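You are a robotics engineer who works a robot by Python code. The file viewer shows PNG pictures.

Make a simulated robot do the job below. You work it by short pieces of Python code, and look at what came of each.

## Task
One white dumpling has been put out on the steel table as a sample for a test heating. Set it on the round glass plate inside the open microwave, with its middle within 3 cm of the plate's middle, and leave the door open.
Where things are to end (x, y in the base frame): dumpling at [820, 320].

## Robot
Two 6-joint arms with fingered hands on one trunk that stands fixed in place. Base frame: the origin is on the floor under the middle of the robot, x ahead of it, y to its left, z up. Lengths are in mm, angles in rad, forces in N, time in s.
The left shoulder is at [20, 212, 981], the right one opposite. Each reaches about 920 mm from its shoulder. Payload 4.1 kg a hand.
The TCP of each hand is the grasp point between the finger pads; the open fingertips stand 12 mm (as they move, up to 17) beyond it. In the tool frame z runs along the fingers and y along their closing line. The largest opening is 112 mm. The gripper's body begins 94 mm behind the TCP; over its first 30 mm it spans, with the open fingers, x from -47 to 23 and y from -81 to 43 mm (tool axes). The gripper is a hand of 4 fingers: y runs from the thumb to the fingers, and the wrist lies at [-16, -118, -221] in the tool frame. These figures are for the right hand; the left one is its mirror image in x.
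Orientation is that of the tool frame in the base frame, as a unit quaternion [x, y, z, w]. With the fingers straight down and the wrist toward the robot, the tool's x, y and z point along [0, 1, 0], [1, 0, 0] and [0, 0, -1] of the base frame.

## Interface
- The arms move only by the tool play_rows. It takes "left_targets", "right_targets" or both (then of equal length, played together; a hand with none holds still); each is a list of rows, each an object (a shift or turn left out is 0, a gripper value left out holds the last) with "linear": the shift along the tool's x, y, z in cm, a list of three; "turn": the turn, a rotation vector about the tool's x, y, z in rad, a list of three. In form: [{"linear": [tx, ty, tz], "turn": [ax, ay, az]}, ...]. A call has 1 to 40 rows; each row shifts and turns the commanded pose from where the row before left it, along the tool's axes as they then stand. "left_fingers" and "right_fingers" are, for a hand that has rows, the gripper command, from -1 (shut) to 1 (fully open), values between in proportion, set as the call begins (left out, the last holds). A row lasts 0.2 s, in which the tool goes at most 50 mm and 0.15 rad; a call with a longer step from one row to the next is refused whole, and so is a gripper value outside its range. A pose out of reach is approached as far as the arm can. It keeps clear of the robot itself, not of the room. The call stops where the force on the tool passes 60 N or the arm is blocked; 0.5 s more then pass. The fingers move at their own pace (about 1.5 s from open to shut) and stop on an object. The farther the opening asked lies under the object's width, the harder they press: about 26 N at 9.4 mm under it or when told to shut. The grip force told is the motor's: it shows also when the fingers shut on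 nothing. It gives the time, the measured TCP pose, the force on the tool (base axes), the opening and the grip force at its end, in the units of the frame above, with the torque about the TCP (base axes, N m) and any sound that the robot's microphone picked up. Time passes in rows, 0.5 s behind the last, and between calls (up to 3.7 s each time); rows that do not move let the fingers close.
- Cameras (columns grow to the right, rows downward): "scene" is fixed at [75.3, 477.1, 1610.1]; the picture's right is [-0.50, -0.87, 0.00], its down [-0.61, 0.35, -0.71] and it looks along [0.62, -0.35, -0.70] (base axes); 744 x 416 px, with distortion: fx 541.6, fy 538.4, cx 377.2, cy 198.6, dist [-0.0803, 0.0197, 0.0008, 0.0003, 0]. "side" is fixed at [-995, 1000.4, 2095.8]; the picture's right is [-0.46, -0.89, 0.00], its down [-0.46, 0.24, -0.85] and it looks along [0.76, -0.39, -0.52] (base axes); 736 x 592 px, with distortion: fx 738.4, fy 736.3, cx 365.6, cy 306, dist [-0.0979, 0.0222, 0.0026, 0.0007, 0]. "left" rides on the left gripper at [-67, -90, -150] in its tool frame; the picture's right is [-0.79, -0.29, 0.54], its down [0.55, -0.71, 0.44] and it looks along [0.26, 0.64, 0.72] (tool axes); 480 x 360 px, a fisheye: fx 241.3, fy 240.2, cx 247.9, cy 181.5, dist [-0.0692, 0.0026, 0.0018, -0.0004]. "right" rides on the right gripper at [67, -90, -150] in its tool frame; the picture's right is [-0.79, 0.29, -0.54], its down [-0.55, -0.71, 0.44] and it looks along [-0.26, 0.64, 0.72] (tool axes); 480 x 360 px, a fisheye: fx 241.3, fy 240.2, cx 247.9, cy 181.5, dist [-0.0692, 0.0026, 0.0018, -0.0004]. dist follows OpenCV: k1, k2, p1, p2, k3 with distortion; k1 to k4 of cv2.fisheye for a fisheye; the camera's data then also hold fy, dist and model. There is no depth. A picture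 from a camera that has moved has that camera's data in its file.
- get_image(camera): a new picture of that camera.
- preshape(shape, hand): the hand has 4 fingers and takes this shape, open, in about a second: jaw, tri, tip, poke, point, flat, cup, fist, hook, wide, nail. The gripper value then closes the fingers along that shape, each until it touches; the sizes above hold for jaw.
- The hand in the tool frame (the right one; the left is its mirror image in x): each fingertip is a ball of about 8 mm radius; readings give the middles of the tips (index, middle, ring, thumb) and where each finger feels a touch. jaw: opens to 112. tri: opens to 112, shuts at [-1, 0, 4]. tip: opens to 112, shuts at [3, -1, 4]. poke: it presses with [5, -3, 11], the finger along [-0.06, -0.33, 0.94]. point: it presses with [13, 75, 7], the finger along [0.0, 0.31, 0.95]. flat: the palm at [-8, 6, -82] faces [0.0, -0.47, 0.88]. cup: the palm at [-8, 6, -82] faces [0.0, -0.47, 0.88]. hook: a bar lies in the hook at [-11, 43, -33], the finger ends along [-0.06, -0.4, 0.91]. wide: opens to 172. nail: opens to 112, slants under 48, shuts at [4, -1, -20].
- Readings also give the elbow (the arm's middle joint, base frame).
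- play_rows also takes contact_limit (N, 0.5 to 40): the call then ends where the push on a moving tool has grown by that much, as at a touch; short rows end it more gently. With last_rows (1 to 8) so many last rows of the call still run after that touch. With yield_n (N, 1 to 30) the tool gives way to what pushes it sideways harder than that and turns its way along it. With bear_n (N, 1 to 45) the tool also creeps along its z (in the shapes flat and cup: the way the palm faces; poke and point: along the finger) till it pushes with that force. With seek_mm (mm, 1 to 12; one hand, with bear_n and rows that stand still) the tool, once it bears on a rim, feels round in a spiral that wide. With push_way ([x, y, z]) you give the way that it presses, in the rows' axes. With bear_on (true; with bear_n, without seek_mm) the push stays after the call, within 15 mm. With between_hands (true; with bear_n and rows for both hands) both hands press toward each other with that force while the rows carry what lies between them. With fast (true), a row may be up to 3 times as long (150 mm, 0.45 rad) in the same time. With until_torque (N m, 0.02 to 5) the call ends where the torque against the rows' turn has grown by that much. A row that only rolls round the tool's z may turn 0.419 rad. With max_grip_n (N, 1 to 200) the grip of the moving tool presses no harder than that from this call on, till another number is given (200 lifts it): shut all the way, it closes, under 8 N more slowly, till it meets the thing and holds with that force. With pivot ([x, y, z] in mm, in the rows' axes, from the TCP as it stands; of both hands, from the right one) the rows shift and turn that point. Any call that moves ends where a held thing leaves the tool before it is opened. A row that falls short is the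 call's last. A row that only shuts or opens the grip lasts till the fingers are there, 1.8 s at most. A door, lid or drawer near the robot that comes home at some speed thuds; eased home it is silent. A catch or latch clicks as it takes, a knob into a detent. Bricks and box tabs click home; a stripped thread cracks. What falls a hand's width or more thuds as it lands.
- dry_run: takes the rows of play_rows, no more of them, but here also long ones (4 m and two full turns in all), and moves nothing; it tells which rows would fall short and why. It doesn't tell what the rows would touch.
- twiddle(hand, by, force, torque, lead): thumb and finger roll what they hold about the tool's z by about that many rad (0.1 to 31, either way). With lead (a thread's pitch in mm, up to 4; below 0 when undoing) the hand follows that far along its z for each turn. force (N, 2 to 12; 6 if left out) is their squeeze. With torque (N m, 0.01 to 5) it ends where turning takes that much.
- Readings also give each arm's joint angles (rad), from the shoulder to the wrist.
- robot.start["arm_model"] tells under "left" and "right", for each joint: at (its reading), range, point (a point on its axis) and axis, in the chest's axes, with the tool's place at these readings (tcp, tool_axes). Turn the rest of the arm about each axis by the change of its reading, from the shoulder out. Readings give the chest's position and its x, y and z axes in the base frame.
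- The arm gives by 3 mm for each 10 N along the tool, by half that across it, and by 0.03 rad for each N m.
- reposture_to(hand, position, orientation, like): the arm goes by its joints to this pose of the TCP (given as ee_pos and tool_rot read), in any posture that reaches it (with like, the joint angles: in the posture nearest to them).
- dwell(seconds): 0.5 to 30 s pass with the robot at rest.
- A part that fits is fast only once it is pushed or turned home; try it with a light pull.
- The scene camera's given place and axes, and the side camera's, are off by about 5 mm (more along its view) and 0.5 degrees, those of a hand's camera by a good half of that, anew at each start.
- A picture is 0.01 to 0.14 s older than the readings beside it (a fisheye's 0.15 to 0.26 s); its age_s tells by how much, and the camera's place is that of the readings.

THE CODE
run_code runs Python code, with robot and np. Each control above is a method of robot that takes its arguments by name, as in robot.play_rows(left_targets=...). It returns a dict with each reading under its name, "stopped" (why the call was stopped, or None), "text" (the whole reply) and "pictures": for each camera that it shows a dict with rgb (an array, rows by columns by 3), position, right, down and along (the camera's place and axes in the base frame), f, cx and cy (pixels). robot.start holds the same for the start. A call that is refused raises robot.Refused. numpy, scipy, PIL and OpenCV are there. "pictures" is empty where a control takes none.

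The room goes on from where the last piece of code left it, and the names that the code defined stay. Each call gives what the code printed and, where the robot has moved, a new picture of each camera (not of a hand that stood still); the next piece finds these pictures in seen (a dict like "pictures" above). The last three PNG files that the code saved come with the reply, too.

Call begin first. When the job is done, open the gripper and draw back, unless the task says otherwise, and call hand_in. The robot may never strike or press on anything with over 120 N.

Request:
begin()

```text
The code runs in /workdir/runs/start0.
clock: 0.0
left_ee_pos: [304.4, 435.6, 1072.0]
left_tool_rot: [0.515, 0.857, 0.0, -0.001]
left_contact_force: [0.2, 0.1, 0.4]
left_ft_torque: [-0.02, 0.01, -0.01]
left_finger_gap: 111.7
left_finger_force: 0.0
left_shape: jaw
left_fingertips: [[-12.2, 63.3, 4.0], [10.7, 64.2, 3.4], [34.0, 63.5, 0.3], [-0.2, -64.4, 1.3]]
left_joint angles: [0.122, -0.405, 0.0, 2.255, -0.791, 0.723, 0.714]
left_elbow: [-94.7, 319.2, 1320.2]
right_ee_pos: [464.6, -0.2, 1113.2]
right_tool_rot: [0.515, 0.857, 0.0, 0.001]
right_contact_force: [-0.6, 0.5, -0.6]
right_ft_torque: [0.01, -0.02, 0.01]
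right_finger_gap: 111.7
right_finger_force: 0.0
right_shape: jaw
right_fingertips: [[12.1, 62.9, 4.5], [-10.7, 63.7, 4.7], [-34.1, 63.6, -0.1], [0.3, -63.8, 2.0]]
right_joint angles: [-0.756, 0.3, 0.0, 1.728, -0.56, 0.775, 0.506]
right_elbow: [125.3, -236.1, 1339.2]
chest position: [0.3, -0.8, 981.2]
chest axes: [[1.0, 0.0, 0.0], [0.0, 1.0, 0.0], [0.0, 0.0, 1.0]]
at 0 s; pictures: scene, right, left, side
```

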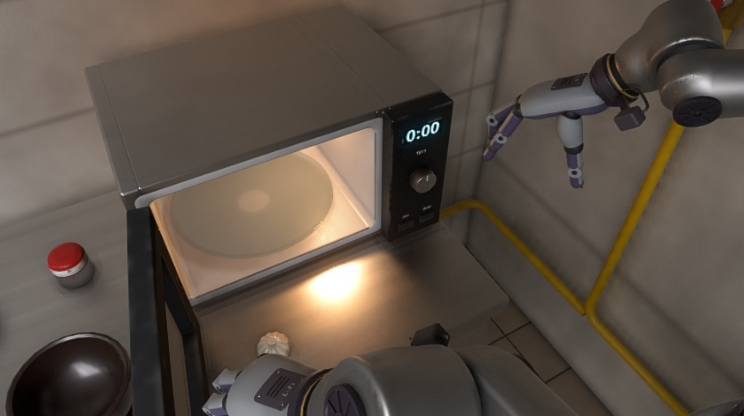

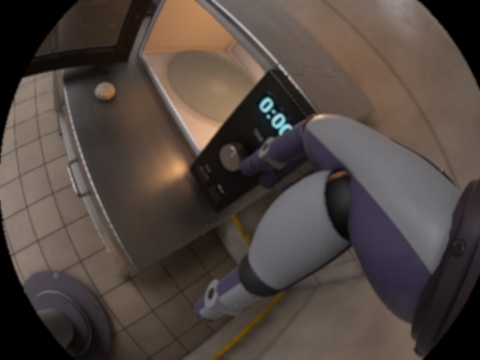

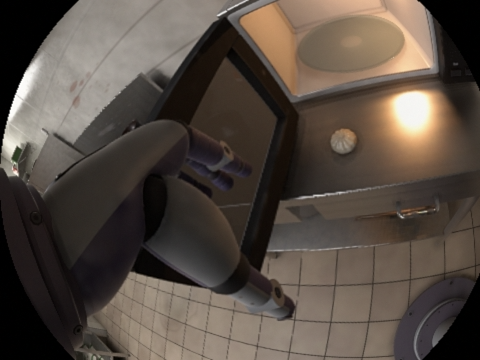

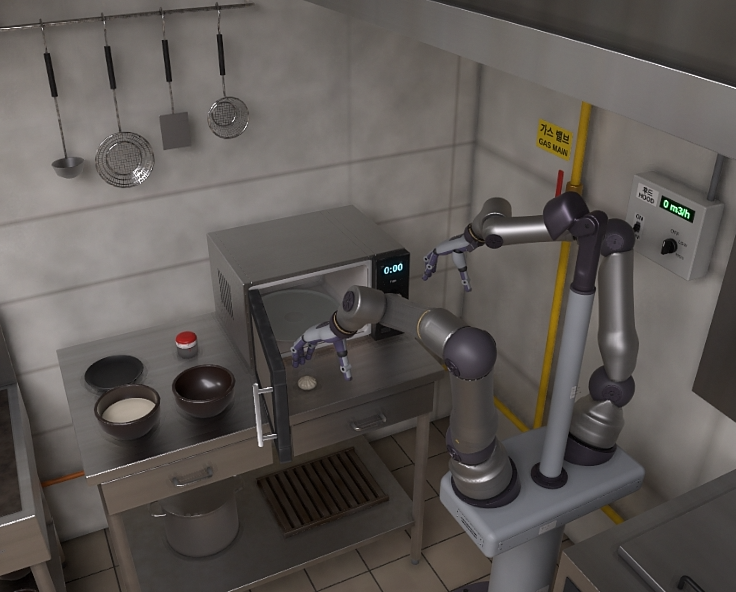

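```python
import cv2, json
from PIL import Image
S=robot.start
print(S.keys())
for k,p in S['pictures'].items():
    print(k,{a:(b if a!='rgb' else b.shape) for a,b in p.items()})
print(json.dumps(S['arm_model'],default=lambda o:np.array(o).tolist()))
def up(p,name,s=2,box=None):
    im=Image.fromarray(np.asarray(p['rgb']).astype(np.uint8))
    if box: im=im.crop(box)
    im.resize((int(im.width*s),int(im.height*s)),Image.BICUBIC).save(name)
up(S['pictures']['scene'],'a.png',2)
up(S['pictures']['left'],'b.png',3)
up(S['pictures']['right'],'c.png',3)
```

```text
dict_keys(['stopped', 'text', 'clock', 'left_ee_pos', 'left_tool_rot', 'left_contact_force', 'left_ft_torque', 'left_finger_gap', 'left_finger_force', 'left_shape', 'left_fingertips', 'left_joint angles', 'left_elbow', 'right_ee_pos', 'right_tool_rot', 'right_contact_force', 'right_ft_torque', 'right_finger_gap', 'right_finger_force', 'right_shape', 'right_fingertips', 'right_joint angles', 'right_elbow', 'chest position', 'chest axes', 'pictures', 'arm_model'])
scene {'position': array([  75.3,  477.1, 1610.1]), 'right': array([-0.4963, -0.8681,  0.    ]), 'down': array([-0.6069,  0.347 , -0.715 ]), 'along': array([ 0.6207, -0.3549, -0.6991]), 'f': 541.6, 'cx': 377.2, 'cy': 198.6, 'fy': 538.4, 'dist': array([-0.0803,  0.0197,  0.0008,  0.0003,  0.    ]), 'model': 'radial', 'age_s': 0.115, 'rgb': (416, 744, 3)}
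right {'position': array([ 352.7,   17.1, 1262.3]), 'right': array([ 0.625 , -0.5663,  0.5372]), 'down': array([-0.3684, -0.8208, -0.4366]), 'along': array([ 0.6882,  0.0749, -0.7216]), 'f': 241.3, 'cx': 247.9, 'cy': 181.5, 'fy': 240.2, 'dist': array([-0.0692,  0.0026,  0.0018, -0.0004]), 'model': 'fisheye', 'age_s': 0.194, 'rgb': (360, 480, 3)}
left {'position': array([ 255.6,  336.7, 1221.6]), 'right': array([ 0.1176, -0.8341, -0.539 ]), 'down': array([-0.886 ,  0.157 , -0.4363]), 'along': array([ 0.4485,  0.5288, -0.7205]), 'f': 241.3, 'cx': 247.9, 'cy': 181.5, 'fy': 240.2, 'dist': array([-0.0692,  0.0026,  0.0018, -0.0004]), 'model': 'fisheye', 'age_s': 0.226, 'rgb': (360, 480, 3)}
side {'position': array([-995. , 1000.4, 2095.8]), 'right': array([-0.461 , -0.8874,  0.    ]), 'down': array([-0.4604,  0.2392, -0.8548]), 'along': array([ 0.7586, -0.3941, -0.5189]), 'f': 738.4, 'cx': 365.6, 'cy': 306.0, 'fy': 736.3, 'dist': array([-0.0979,  0.0222,  0.0026,  0.0007,  0.    ]), 'model': 'radial', 'age_s': 0.114, 'rgb': (592, 736, 3)}
{"left": {"at": [0.12235, -0.40527, 0.0, 2.25427, -0.78976, 0.72257, 0.71332], "range": [[-2.25147, 2.25147], [-1.46608, 2.05949], [0.0, 0.0], [0.03491, 2.56563], [-2.86234, 2.86234], [-2.00713, 2.00713], [-3.00197, 3.00197]], "point": [[20.0, 156.6, -151.4], [20.0, 211.9, 0.0], [-23.7, 242.1, 98.2], [-92.5, 321.1, 339.5], [3.1, 335.7, 345.1], [192.1, 395.9, 312.8], [229.3, 415.6, 256.9]], "axis": [[0.0, 0.3429, 0.9394], [-0.1221, 0.9323, -0.3403], [0.0, 0.0, 0.0], [-0.1221, 0.9323, -0.3403], [-0.9544, -0.0162, 0.2982], [0.1075, 0.9129, 0.3938], [-0.5317, -0.2818, 0.7987]], "slides": [false, false, false, false, false, false, false], "tcp": [304.2, 436.7, 91.5], "tool_axes": [[-0.4684, 0.8835, -0.0001], [0.8835, 0.4684, 0.0], [0.0, -0.0001,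 -1.0]]}, "right": {"at": [-0.75643, 0.29967, 0.0, 1.727, -0.55955, 0.77475, 0.50545], "range": [[-2.25147, 2.25147], [-1.46608, 2.05949], [0.0, 0.0], [0.03491, 2.56563], [-2.86234, 2.86234], [-2.00713, 2.00713], [-3.00197, 3.00197]], "point": [[20.0, -156.6, -151.4], [20.0, -211.9, 0.0], [44.0, -227.3, 108.0], [125.1, -237.0, 358.0], [195.4, -172.3, 374.3], [367.2, -69.9, 353.9], [404.4, -50.2, 298.0]], "axis": [[0.0, 0.3429, -0.9394], [-0.6864, 0.6832, 0.2494], [0.0, 0.0, 0.0], [-0.6864, 0.6832, 0.2494], [0.653, 0.7299, -0.2022], [-0.7516, 0.5917, -0.2914], [0.5317, 0.2821, -0.7986]], "slides": [false, false, false, false, false, false, false], "tcp": [463.9, 0.0, 132.5], "tool_axes": [[-0.4687, 0.8834, 0.0], [0.8834, 0.4686, 0.0001], [0.0001, 0.0001, -1.0]]}}
at 0 s; pictures: a.png, b.png, c.png
```

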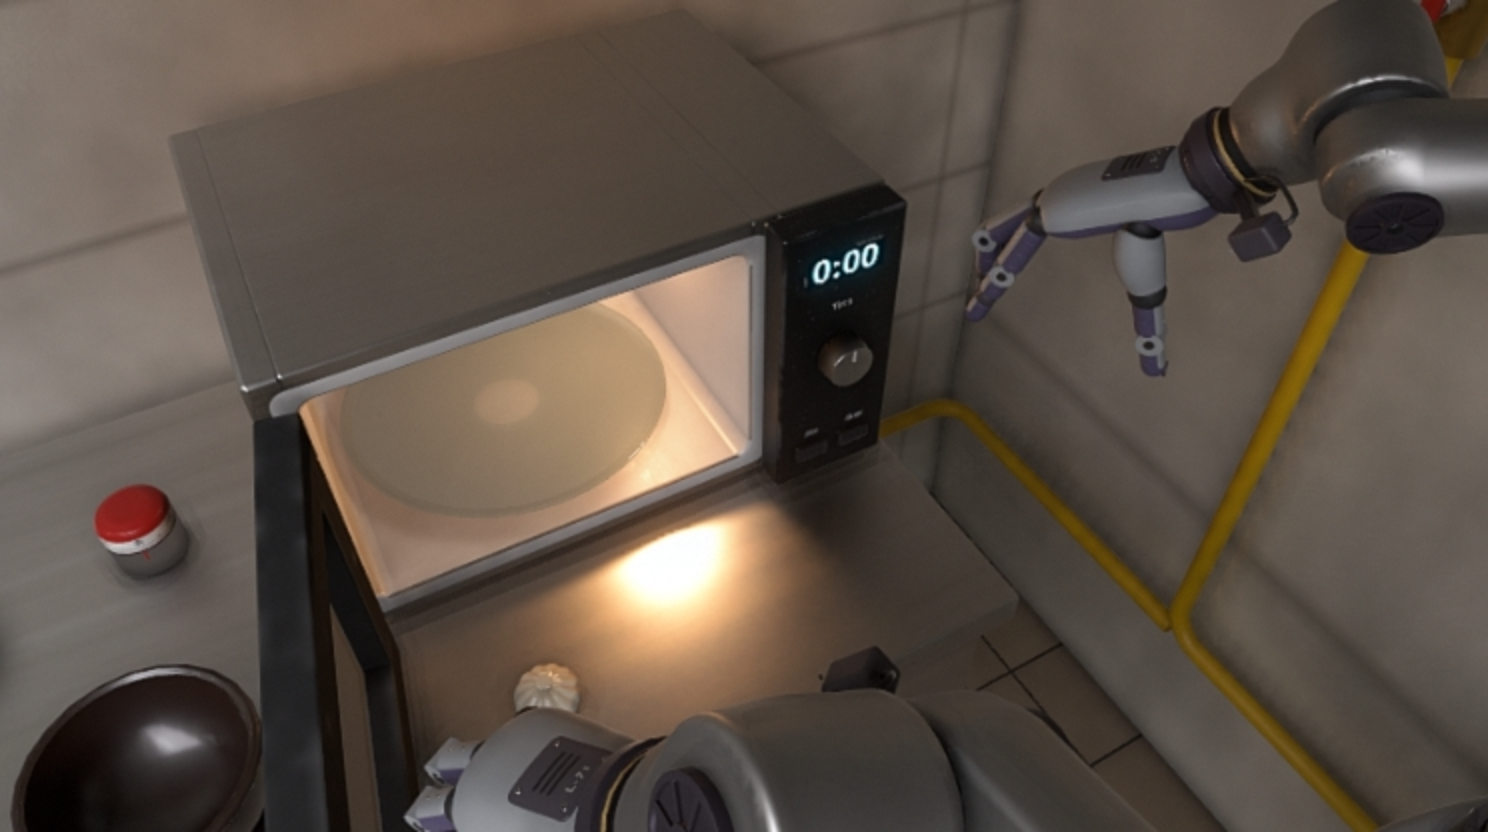

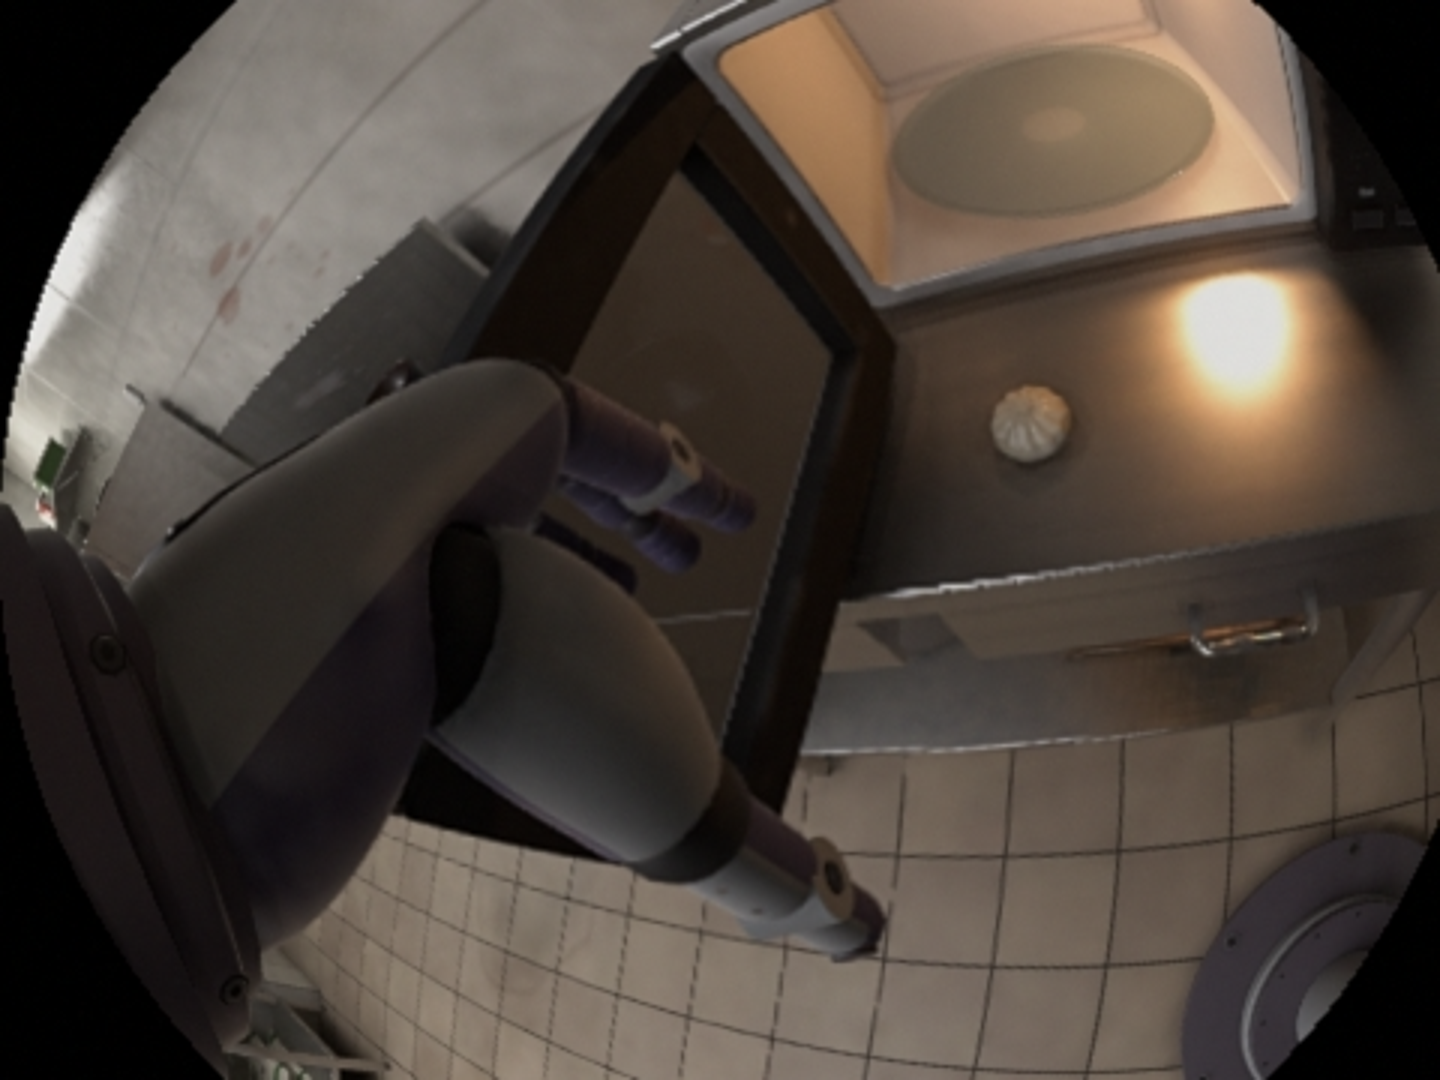

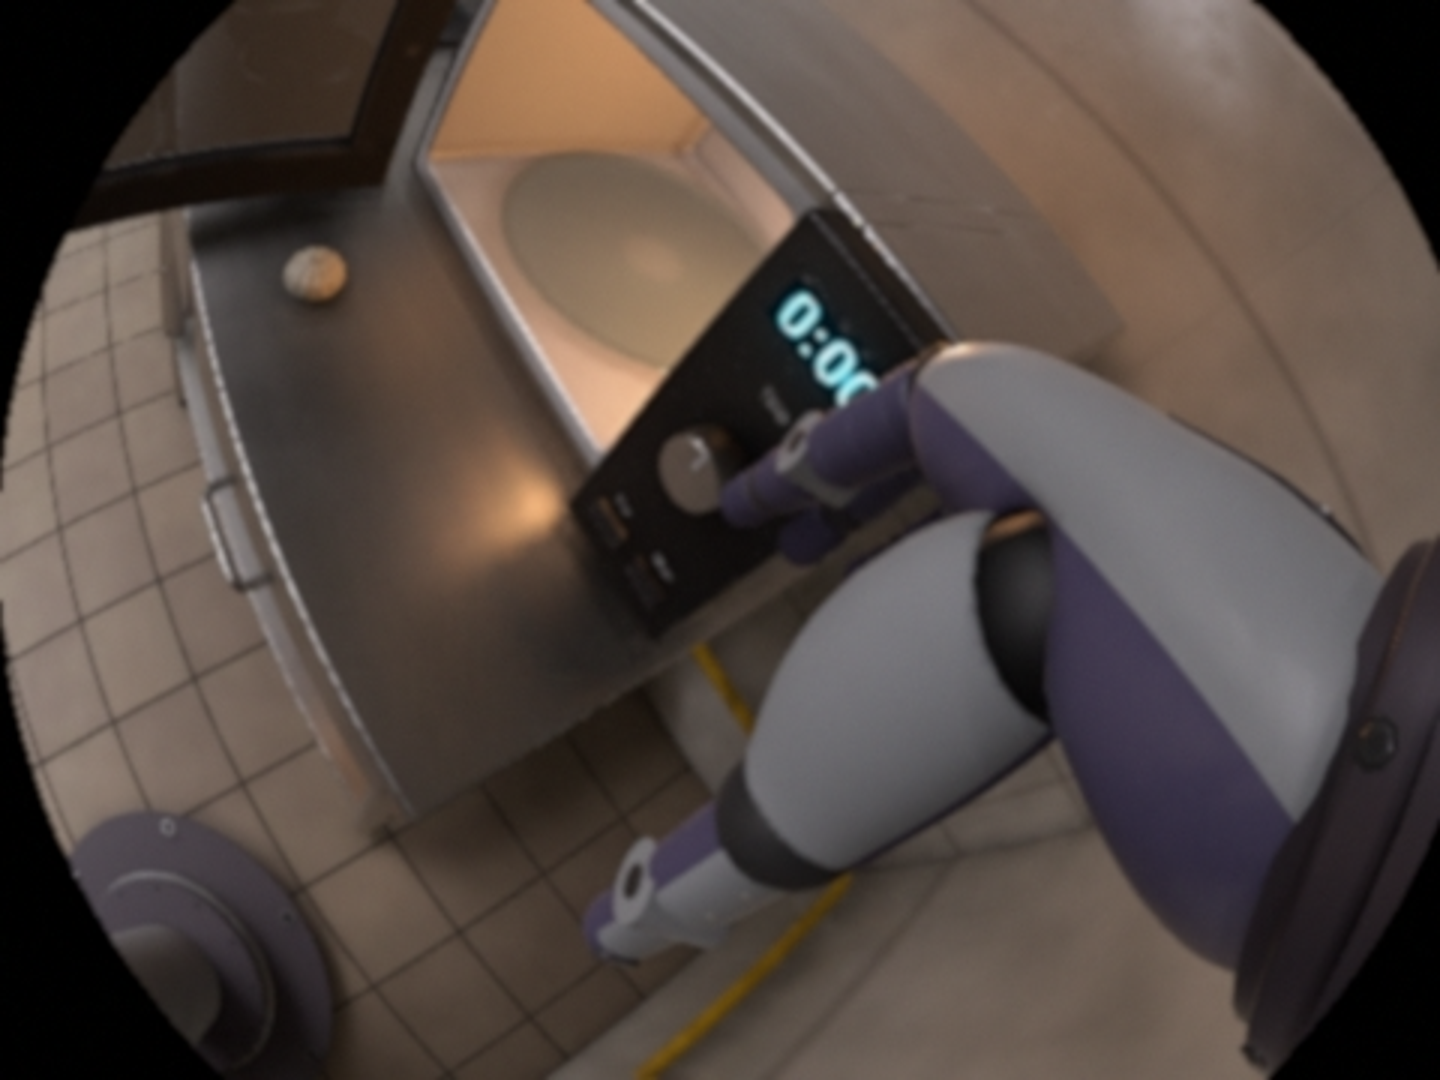

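```python
from scipy.spatial.transform import Rotation as Rot
np.set_printoptions(precision=1,suppress=True)
def Kof(p): return np.array([[p['f'],0,p['cx']],[0,p['fy'],p['cy']],[0,0,1.]])
def Rc(p): return np.array([p['right'],p['down'],p['along']]).T
def ray(p,u,v):
    pt=np.array([[[u,v]]],float)
    if p['model']=='fisheye': n=cv2.fisheye.undistortPoints(pt,Kof(p),np.array(p['dist'],float))[0,0]
    else: n=cv2.undistortPoints(pt,Kof(p),np.array(p['dist'],float))[0,0]
    d=Rc(p)@np.array([n[0],n[1],1.]); return np.array(p['position'],float),d/np.linalg.norm(d)
def proj(p,X):
    X=np.atleast_2d(np.array(X,float)); c=(X-p['position'])@Rc(p)
    if p['model']=='fisheye':
        r=np.hypot(c[:,0],c[:,1]); th=np.arctan2(r,c[:,2]); k=p['dist']
        td=th*(1+k[0]*th**2+k[1]*th**4+k[2]*th**6+k[3]*th**8)
        return np.stack([p['f']*td*c[:,0]/r+p['cx'],p['fy']*td*c[:,1]/r+p['cy']],1)
    return cv2.projectPoints(c,np.zeros(3),np.zeros(3),Kof(p),np.array(p['dist'],float))[0][:,0]
def tri(*obs):
    A=np.zeros((3,3));b=np.zeros(3);rs=[ray(*o) for o in obs]
    for o,d in rs:
        M=np.eye(3)-np.outer(d,d);A+=M;b+=M@o
    X=np.linalg.solve(A,b)
    return X,np.array([np.linalg.norm(np.cross(X-o,d)) for o,d in rs])
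def onz(p,u,v,z):
    o,d=ray(p,u,v);return o+d*(z-o[2])/d[2]
def onx(p,u,v,x):
    o,d=ray(p,u,v);return o+d*(x-o[0])/d[0]
P=S['pictures'];sc,L,Rr,sd=P['scene'],P['left'],P['right'],P['side']
def o(p,u,v,s): return (p,(u+.5)/s-.5,(v+.5)/s-.5)
print('dump',tri(o(sc,547,690,2),o(L,1031,424,3),o(Rr,315,274,3),(sd,307,383)))
print('plate',tri(o(sc,506,402,2),o(L,1053,123,3),o(Rr,655,262,3)))
print('open BL',tri(o(sc,385,597,2),o(L,886,288,3),o(Rr,430,160,3)))
print('open BR',tri(o(sc,745,455,2),o(L,1295,205,3)))
print('open TL',tri(o(sc,298,405,2),o(L,715,58,3)))
print('panel BL',tri(o(sc,778,483,2),o(L,1335,250,3),o(Rr,570,503,3)))
print('panel BR',tri(o(sc,878,443,2),o(Rr,655,637,3)))
print('table corner',tri(o(sc,1018,600,2),o(Rr,413,815,3),(sd,446,371)))
up(sd,'a.png',4,(200,180,480,480))
```

```text
dump (array([523.1, 398. , 868.2]), array([8.2, 3.3, 3.4, 7.2]))
plate (array([816.8, 317.8, 895.8]), array([4.9, 4.9, 3.8]))
open BL (array([650.6, 483.2, 900.7]), array([3.2, 4.6, 2.1]))
open BR (array([657.2, 151.9, 886.3]), array([2.6, 2.6]))
open TL (array([ 667.4,  489.8, 1108.3]), array([1.1, 1.1]))
panel BL (array([612.8, 139.9, 880.2]), array([5.8, 4. , 3. ]))
panel BR (array([613.5,  36. , 876.1]), array([3.2, 3.2]))
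table corner (array([418.7,  18.1, 846.4]), array([ 8. ,  5.7, 10.5]))
at 0 s; pictures: a.png
```

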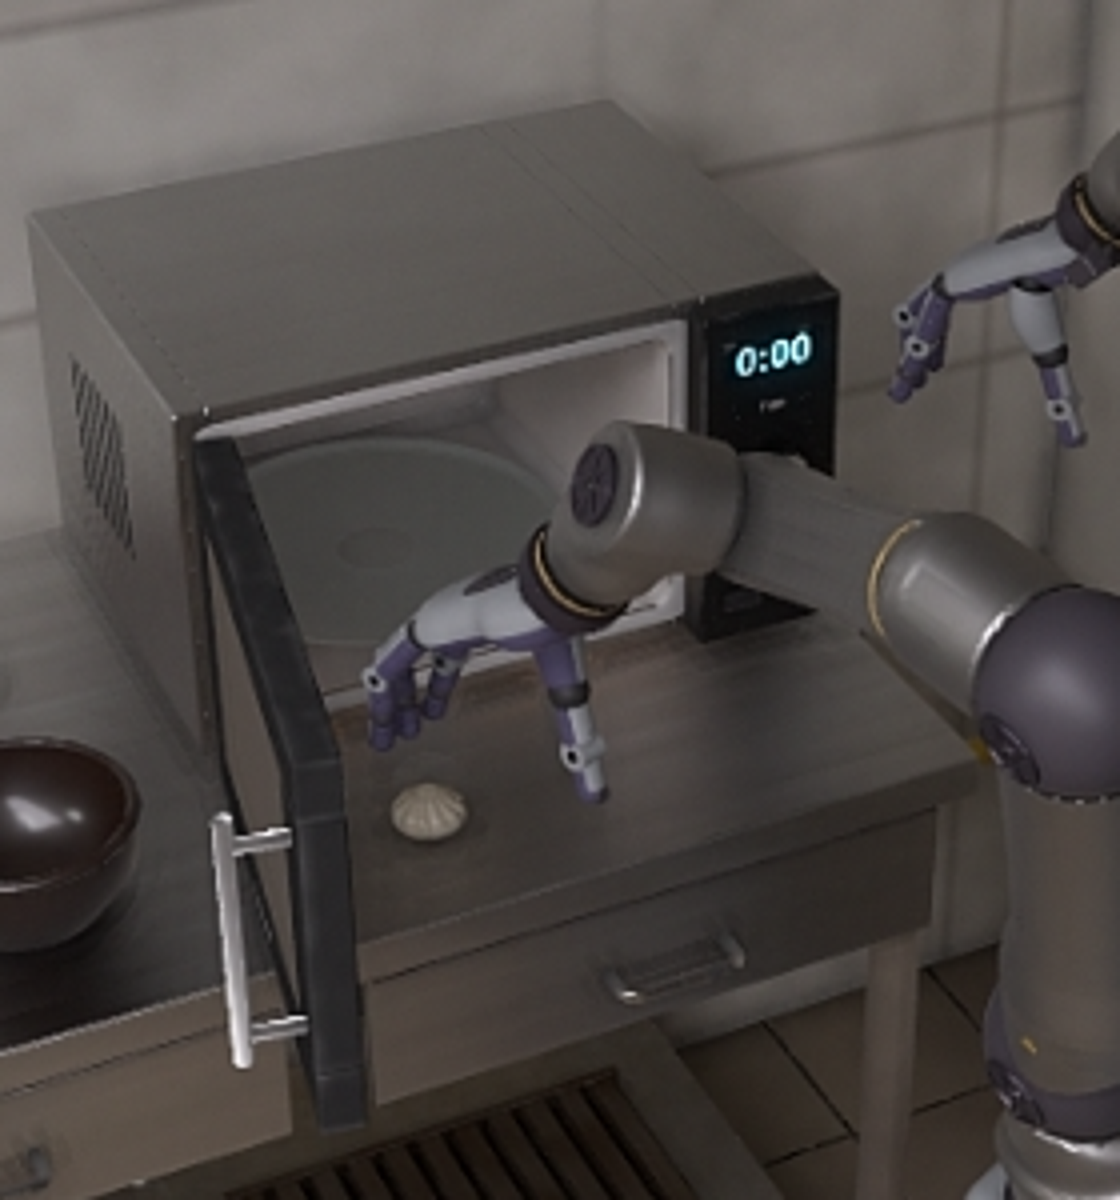

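```python
from PIL import ImageDraw
from scipy.optimize import least_squares
AM=S['arm_model'];CH=np.array(S['chest position'])
def fk(q,h='left'):
    m=AM[h];R=np.eye(3);t=np.zeros(3);pts=[];axs=[]
    for i in range(7):
        a=np.array(m['axis'][i]);p=np.array(m['point'][i])
        pts.append(R@p+t+CH);axs.append(R@a)
        if np.linalg.norm(a)<.5: continue
        Ri=Rot.from_rotvec(a/np.linalg.norm(a)*(q[i]-m['at'][i])).as_matrix()
        t=R@(p-Ri@p)+t;R=R@Ri
    return R@np.array(m['tcp'])+t+CH,R@np.array(m['tool_axes']).T,np.array(pts),np.array(axs)
def ik(p,Rm,q0,h='left'):
    idx=[0,1,3,4,5,6];rg=np.array(AM[h]['range'])[idx]
    def f(x):
        q=np.zeros(7);q[idx]=x;a,b,_,_=fk(q,h)
        return np.r_[a-p,200*Rot.from_matrix(b@Rm.T).as_rotvec()]
    r=least_squares(f,np.clip(np.array(q0)[idx],rg[:,0]+1e-3,rg[:,1]-1e-3),bounds=(rg[:,0],rg[:,1]))
    q=np.zeros(7);q[idx]=r.x;return q,np.linalg.norm(r.fun)
def overlay(p,name,s,box=None,pts=[],circ=[],lines=[]):
    im=Image.fromarray(np.asarray(p['rgb']).astype(np.uint8));box=box or (0,0,im.width,im.height)
    im=im.crop(box);im=im.resize((int(im.width*s),int(im.height*s)),Image.BICUBIC);d=ImageDraw.Draw(im)
    T=lambda X:(proj(p,X)-box[:2]+.5)*s-.5
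    for X in pts:
        u,v=T(X)[0];d.ellipse([u-3,v-3,u+3,v+3],fill='red')
    for X,r in circ:
        w=np.array(X)-p['position'];w/=np.linalg.norm(w);a=np.cross(w,[0,0,1]);a/=np.linalg.norm(a);b=np.cross(w,a)
        d.line([tuple(z) for z in T([X+r*(a*np.cos(t)+b*np.sin(t)) for t in np.linspace(0,6.283,40)])],fill='lime')
    for ln in lines:
        ln=np.array(ln,float)
        for A,B in zip(ln[:-1],ln[1:]): d.line([tuple(z) for z in T(np.linspace(A,B,12))],fill='cyan')
    im.save(name)
circ=[];pts=[]
for h in ['left','right']:
    a,b,pp,ax=fk(S[h+'_joint angles'],h);print(a,pp)
    circ+=[(pp[5],55),(pp[6],45),(pp[3],60)];pts+=list(pp)+[a]+[a+b@np.array(t) for t in S[h+'_fingertips']]
def os_(u,v): return (sd,(u+.5)/4-.5+200,(v+.5)/4-.5+180)
print('TR',tri(o(sc,750,255,2),os_(672,337)))
print('top FL',tri(o(sc,243,390,2),os_(178,418)),'top BL',tri(o(sc,170,137,2),os_(28,215)),'top BR',tri(o(sc,683,8,2),os_(608,100)))
print('door top inner hinge',tri(o(sc,298,417,2),os_(232,438),o(L,680,60,3)))
print('door end top',onz(*os_(338,762),1120),'door end bottom',onz(*os_(362,1125),875), onz(*o(L,770,885,3),875))
print('door top in scene',onz(*o(sc,322,830,2),1120),onz(*o(sc,298,417,2),1120))
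ln=[[(650,485,890),(650,150,890),(650,150,1105),(650,485,1105),(650,485,890)]]
overlay(sc,'a.png',2,None,pts,circ,ln);overlay(sd,'b.png',3,(200,180,660,520),pts,circ,ln)
```

```text
[ 304.4  435.9 1072.5] [[  20.3  155.8  829.8]
 [  20.3  211.1  981.2]
 [ -23.4  241.3 1079.4]
 [ -92.1  320.4 1320.7]
 [   3.5  334.9 1326.2]
 [ 192.5  394.9 1293.8]
 [ 229.7  414.7 1237.9]]
[ 464.1   -1.1 1113.1] [[  20.3 -157.4  829.8]
 [  20.3 -212.7  981.2]
 [  44.3 -228.1 1089.2]
 [ 125.5 -237.8 1339.2]
 [ 195.8 -173.  1355.3]
 [ 367.6  -70.7 1334.7]
 [ 404.8  -51.  1278.7]]
TR (array([ 671.7,  134.2, 1096.8]), array([5.6, 5.6]))
top FL (array([ 636.1,  514. , 1153.3]), array([5.7, 5.7])) top BL (array([ 967.8,  511.7, 1160.1]), array([5.6, 5.6])) top BR (array([1190.1,  -70.2, 1047.7]), array([8.5, 8.5]))
door top inner hinge (array([ 618.2,  486.9, 1134.6]), array([6.8, 5.7, 3.2]))
door end top [ 270.2  547.9 1120. ] door end bottom [242.2 559.7 875. ] [253.1 543.8 875. ]
door top in scene [ 358.8  547.9 1120. ] [ 641.2  492.9 1120. ]
at 0 s; pictures: a.png, b.png
```

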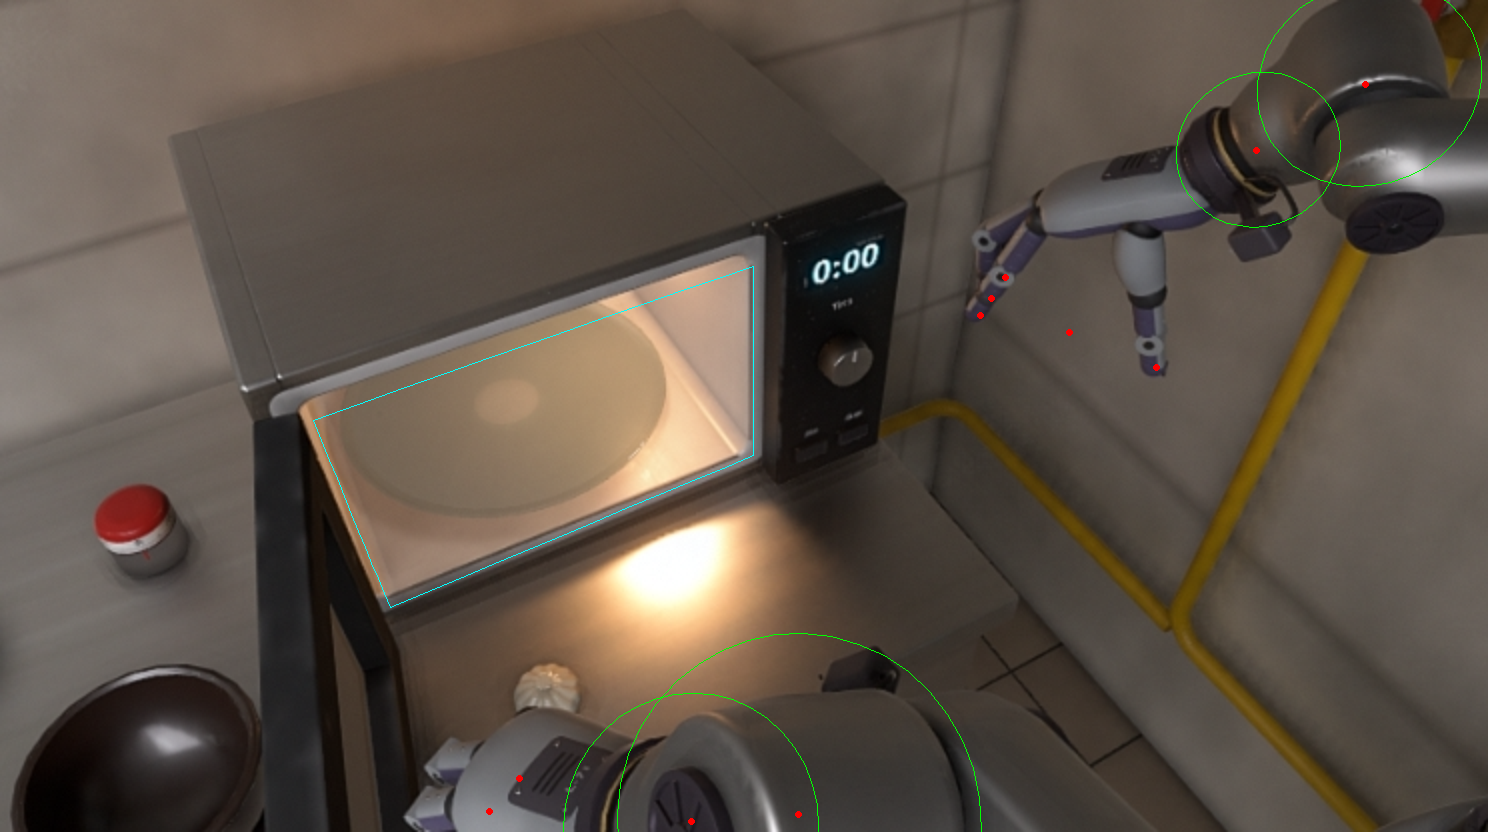

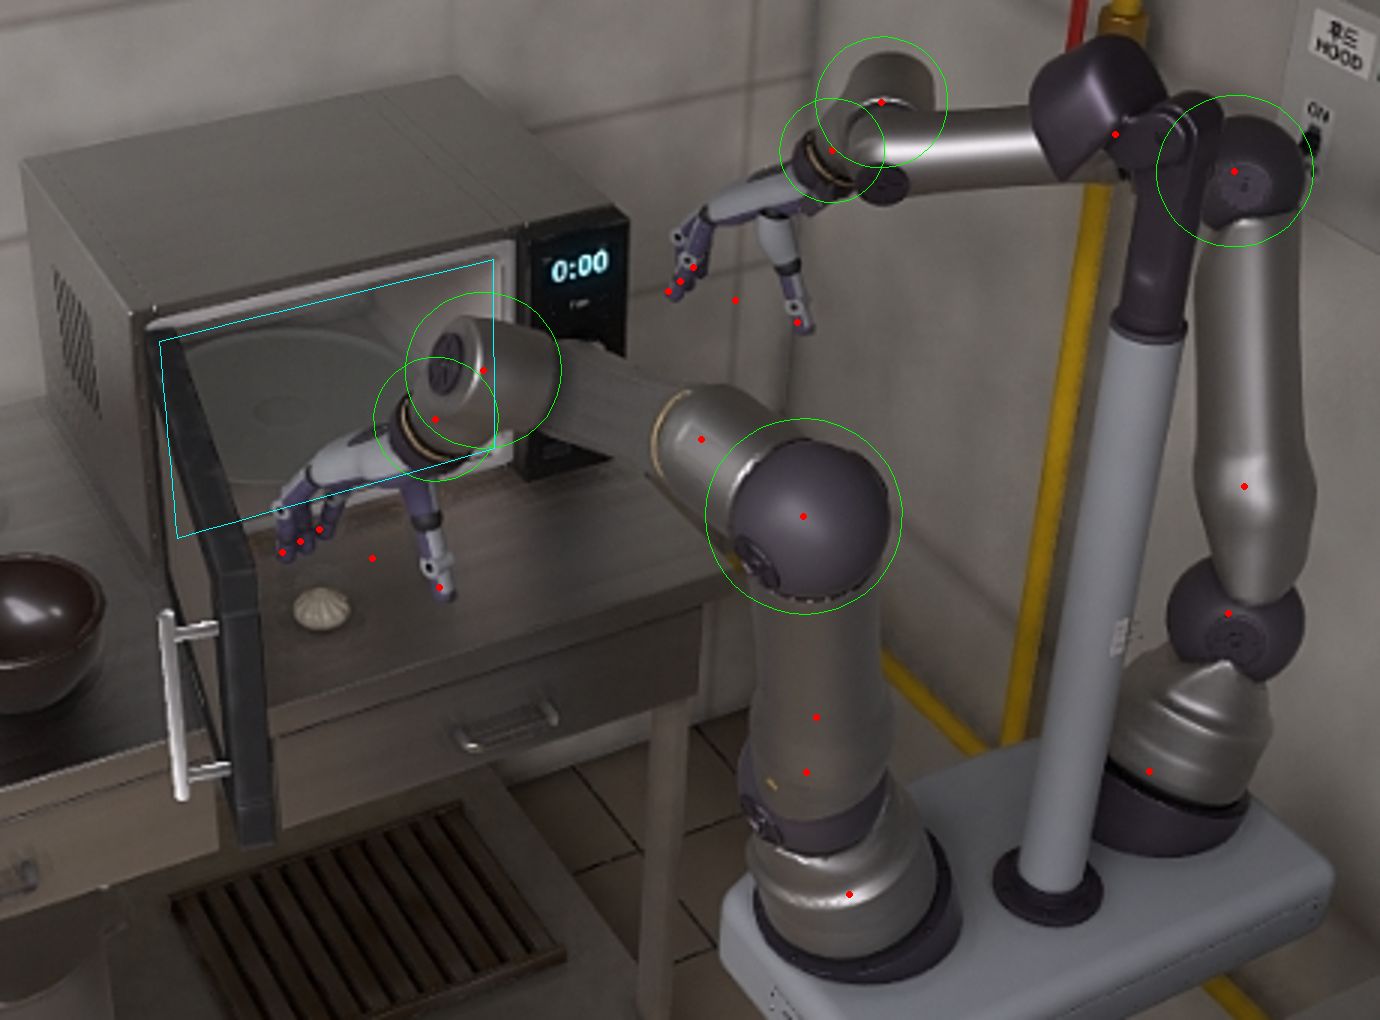

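```python
Rd=np.array([[0,1,0],[1,0,0],[0,0,-1.]]).T
def ori(head,beta,alpha=0):
    # head: heading of tool y (deg); beta: tilt about tool y (+ = camera up); alpha: tilt of the closing line (thumb low)
    y=np.array([np.cos(np.radians(head)),np.sin(np.radians(head)),0]);z=np.array([0,0,-1.]);x=np.cross(y,z)
    R0=np.array([x,y,z]).T
    return R0@Rot.from_euler('x',-alpha,degrees=True).as_matrix()@Rot.from_euler('y',-beta,degrees=True).as_matrix()
BOX={'top':((645,30,1112),(1000,515,1150)),'left':((645,485,860),(1000,515,1150)),'right':((645,30,860),(1000,152,1150)),'panel':((600,30,870),(650,140,1150)),'floor':((645,30,850),(1000,515,897)),'table':((415,15,800),(1000,1200,852))}
def dbox(X,b):
    return np.linalg.norm(np.maximum(0,np.maximum(np.array(b[0])-X,X-np.array(b[1]))),axis=1)
def ddoor(X):
    A=np.array([640,487.]);B=np.array([245,552.]);t=np.clip((X[:,:2]-A)@(B-A)/((B-A)@(B-A)),0,1)
    return np.hypot(np.linalg.norm(X[:,:2]-A-t[:,None]*(B-A),axis=1),np.maximum(0,X[:,2]-1135))
def body(q):
    p,R,pp,ax=fk(q);T=lambda v:p+R@np.array(v,float)
    w=pp[5];a=ax[5]
    return {'wrist':(np.linspace(w+15*a,w-60*a,5),52),'fore':(np.linspace(w-55*a,pp[4],8),48),'flange':(np.linspace(T([16,-50,-130]),w,5),42),
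      'cam':(np.array([T([-67,-95,-158])]),30),'palm':(np.linspace(T([10,-40,-120]),T([10,30,-80]),4),42)}
def clear(q):
    out=[]
    for n,(X,r) in body(q).items():
        for m,b in BOX.items(): out.append((round(dbox(X,b).min()-r),n,m))
        out.append((round(ddoor(X).min()-r),n,'door'))
    return sorted(out)
q0=np.array(S['left_joint angles'])
for head,beta,al in [(0,0,20),(0,0,30),(60,40,0),(60,50,0),(60,60,0),(70,45,0),(50,35,10),(55,40,10),(60,45,10),(45,30,15),(-60,-45,0),(-60,-55,0),(-50,-40,10)]:
    Rm=ori(head,beta,al)
    q,e=ik(np.array([820,320,922.]),Rm,[0,0.6,0,1.5,0,0.3,0]);q2,e2=ik(np.array([523,398,866.]),Rm,q)
    print(head,beta,al,'z',np.round(Rm[:,2]*100),'w',fk(q)[2][5],round(e),np.round(q*57.3),clear(q)[:2],'| pick',round(e2),np.round(q2*57.3),clear(q2)[:1])
for s in ['tri','tip']:
    r=robot.preshape(shape=s,hand='left');print(s,r['left_fingertips'])
print(r['text'])
```

```text
0 0 20 z [ 34.   0. -94.] w [ 633.3  336.4 1089.5] 0 [  3.  55.   0.  58. -46.  11.  26.] [(-33, 'wrist', 'top'), (-17, 'flange', 'top')] | pick 0 [  34.   22.    0.  114.  124.   23. -161.] [(11, 'wrist', 'door')]
0 0 30 z [ 50.   0. -87.] w [ 601.6  348.9 1044.9] 12 [  5.  53.   0.  59.  13.  -2. -34.] [(-3, 'wrist', 'top'), (3, 'fore', 'top')] | pick 3 [  40.   25.    0.  119.  130.   40. -172.] [(9, 'wrist', 'door')]
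60 40 0 z [ 56. -32. -77.] w [ 626.8  295.1 1080.9] 0 [  8.  57.   0.  43. 135. -29. -95.] [(-33, 'wrist', 'top'), (-28, 'fore', 'top')] | pick 0 [ 15.  23.   0. 124.  30. -30.  14.] [(16, 'palm', 'door')]
60 50 0 z [ 66. -38. -64.] w [ 605.   307.7 1051.6] 0 [ 10.  54.   0.  52. 124. -16. -77.] [(-10, 'wrist', 'top'), (-3, 'fore', 'top')] | pick 0 [ 18.  25.   0. 132.   9. -43.  38.] [(13, 'palm', 'door')]
60 60 0 z [ 75. -43. -50.] w [ 587.8  317.6 1018.4] 0 [  8.  53.   0.  57.  80. -10. -26.] [(1, 'wrist', 'top'), (9, 'fore', 'top')] | pick 0 [  43.   30.    0.  130.  150.   53. -119.] [(3, 'palm', 'table')]
70 45 0 z [ 66. -24. -71.] w [ 621.6  266.4 1066.8] 0 [  5.  56.   0.  45. 116. -32. -67.] [(-36, 'wrist', 'top'), (-30, 'fore', 'top')] | pick 0 [ 12.  25.   0. 127.  35. -42.  22.] [(21, 'palm', 'table')]
50 35 10 z [ 53. -26. -81.] w [ 618.5  298.2 1070.7] 0 [   9.   55.    0.   46.  130.  -22. -103.] [(-26, 'wrist', 'top'), (-20, 'fore', 'top')] | pick 0 [ 15.  23.   0. 128.  18. -38.  12.] [(21, 'palm', 'door')]
55 40 10 z [ 60. -26. -75.] w [ 610.6  290.8 1058. ] 0 [  7.  54.   0.  49. 115. -21. -82.] [(-24, 'wrist', 'top'), (-17, 'fore', 'top')] | pick 0 [ 15.  25.   0. 131.  17. -45.  19.] [(21, 'palm', 'door')]
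60 45 10 z [ 67. -25. -70.] w [ 603.7  281.5 1044.1] 0 [  5.  54.   0.  52.  98. -22. -60.] [(-21, 'wrist', 'top'), (-13, 'fore', 'top')] | pick 0 [ 15.  27.   0. 134.  16. -53.  26.] [(23, 'palm', 'door')]
45 30 15 z [ 51. -20. -84.] w [ 617.4  294.  1068.6] 0 [   8.   55.    0.   47.  125.  -21. -106.] [(-27, 'wrist', 'top'), (-22, 'fore', 'top')] | pick 0 [ 15.  24.   0. 129.  17. -41.   5.] [(26, 'palm', 'door')]
-60 -45 0 z [ 61.  35. -71.] w [ 635.5  349.9 1090.1] 0 [  13.   57.    0.   52. -148.  -24.   57.] [(-41, 'wrist', 'top'), (-18, 'flange', 'top')] | pick 0 [ 23.  21.   0. 132. -44. -29. -59.] [(36, 'palm', 'table')]
-60 -55 0 z [ 71.  41. -57.] w [ 612.1  336.4 1062.4] 0 [  5.  52.   0.  72. -58.  -7. -36.] [(-2, 'wrist', 'top'), (18, 'flange', 'top')] | pick 0 [ 23.  22.   0. 136. -33. -42. -77.] [(26, 'palm', 'table')]
-50 -40 10 z [ 58.  31. -75.] w [ 625.8  349.8 1078.8] 0 [  11.   54.    0.   65. -113.  -12.   36.] [(-29, 'wrist', 'top'), (-4, 'flange', 'top')] | pick 0 [ 24.  21.   0. 133. -38. -35. -51.] [(42, 'wrist', 'door')]
tri [[-12.2, 63.3, 4.0], [10.7, 64.2, 3.4], [28.6, -18.3, -36.0], [-0.2, -64.4, 1.3]]
tip [[-11.6, 61.7, 4.2], [10.4, -14.3, -33.0], [27.3, -21.4, -45.1], [-0.2, -64.4, 1.3]]
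clock: 1.8
left_ee_pos: [304.4, 435.6, 1072.0]
left_tool_rot: [0.515, 0.857, 0.0, -0.001]
left_contact_force: [-0.1, 0.8, -0.1]
left_ft_torque: [-0.01, 0.02, -0.02]
left_finger_gap: 108.3
left_finger_force: 0.0
left_shape: tip
left_fingertips: [[-11.6, 61.7, 4.2], [10.4, -14.3, -33.0], [27.3, -21.4, -45.1], [-0.2, -64.4, 1.3]]
left_joint angles: [0.122, -0.405, 0.0, 2.255, -0.791, 0.723, 0.714]
left_elbow: [-94.7, 319.2, 1320.2]
right_ee_pos: [464.6, -0.2, 1113.3]
right_tool_rot: [0.515, 0.857, 0.0, 0.001]
right_contact_force: [-0.2, 1.0, 0.5]
right_ft_torque: [0.06, 0.02, -0.03]
right_finger_gap: 111.7
right_finger_force: 0.0
right_shape: jaw
right_fingertips: [[12.1, 62.9, 4.5], [-10.7, 63.7, 4.7], [-34.1, 63.6, -0.1], [0.3, -63.8, 2.0]]
right_joint angles: [-0.756, 0.3, 0.0, 1.728, -0.56, 0.775, 0.506]
right_elbow: [125.3, -236.1, 1339.2]
chest position: [0.3, -0.8, 981.2]
chest axes: [[1.0, 0.0, 0.0], [0.0, 1.0, 0.0], [0.0, 0.0, 1.0]]
at 2 s; pictures: scene, left, side
```

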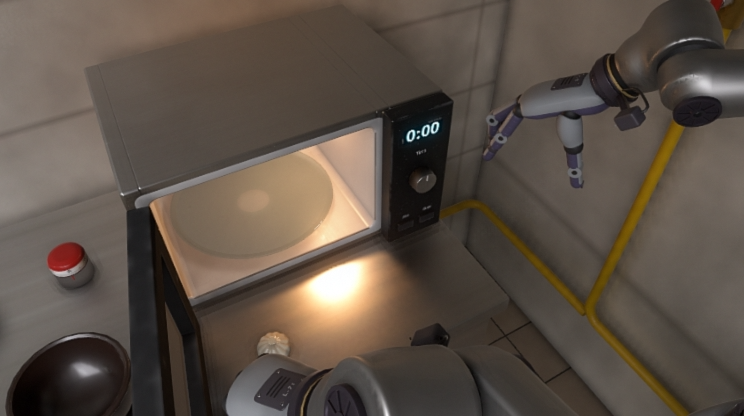

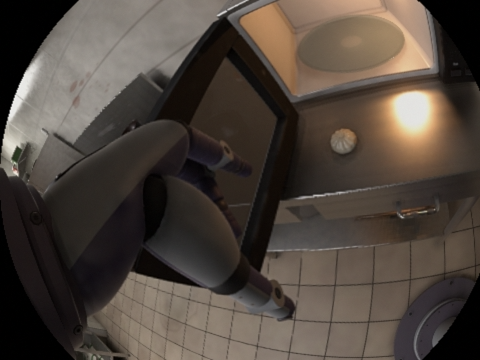

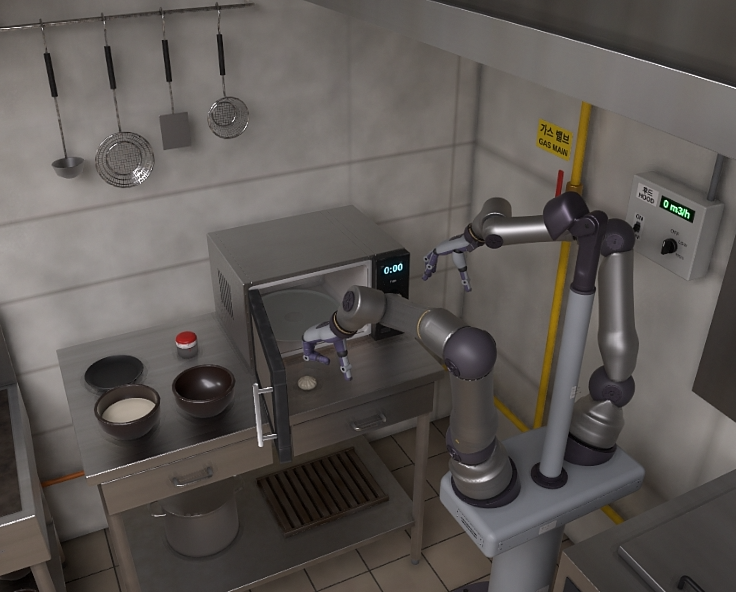

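```python
Z=[{"linear":[0,0,0],"turn":[0,0,0]}]
r=robot.play_rows(left_targets=Z,left_fingers=-0.1);print(r['left_finger_gap'],r['left_fingertips'])
def ring(c,a,r,n=24):
    a=a/np.linalg.norm(a);u=np.cross(a,[0.1,0.2,1]);u/=np.linalg.norm(u);v=np.cross(a,u)
    return np.array([c+r*(u*np.cos(t)+v*np.sin(t)) for t in np.linspace(0,2*np.pi,n)])
ln=[]
for h,sg in [('left',1),('right',1)]:
    a,b,pp,ax=fk(r[h+'_joint angles'],h);w=pp[5];A=ax[5]*sg
    ln+=[ring(w+40*A,A,40),ring(w-20*A,A,45),ring(w-90*A,A,35)]
    print(ax[5])
a_=robot.get_image(camera='scene')['pictures']['scene'];b_=robot.get_image(camera='side')['pictures']['side']
overlay(a_,'a.png',4,(460,0,744,210),lines=ln);overlay(b_,'b.png',4,(270,180,560,400),lines=ln)
up(L,'c.png',14,(315,115,375,170))
```

```text
48.8 [[-9.0, 31.7, 5.5], [11.0, -14.6, -34.8], [27.1, -21.3, -46.5], [-0.6, -34.3, 3.7]]
[0.1 0.9 0.4]
[-0.8  0.6 -0.3]
at 4 s; pictures: scene, left, side, a.png, b.png, c.png
```

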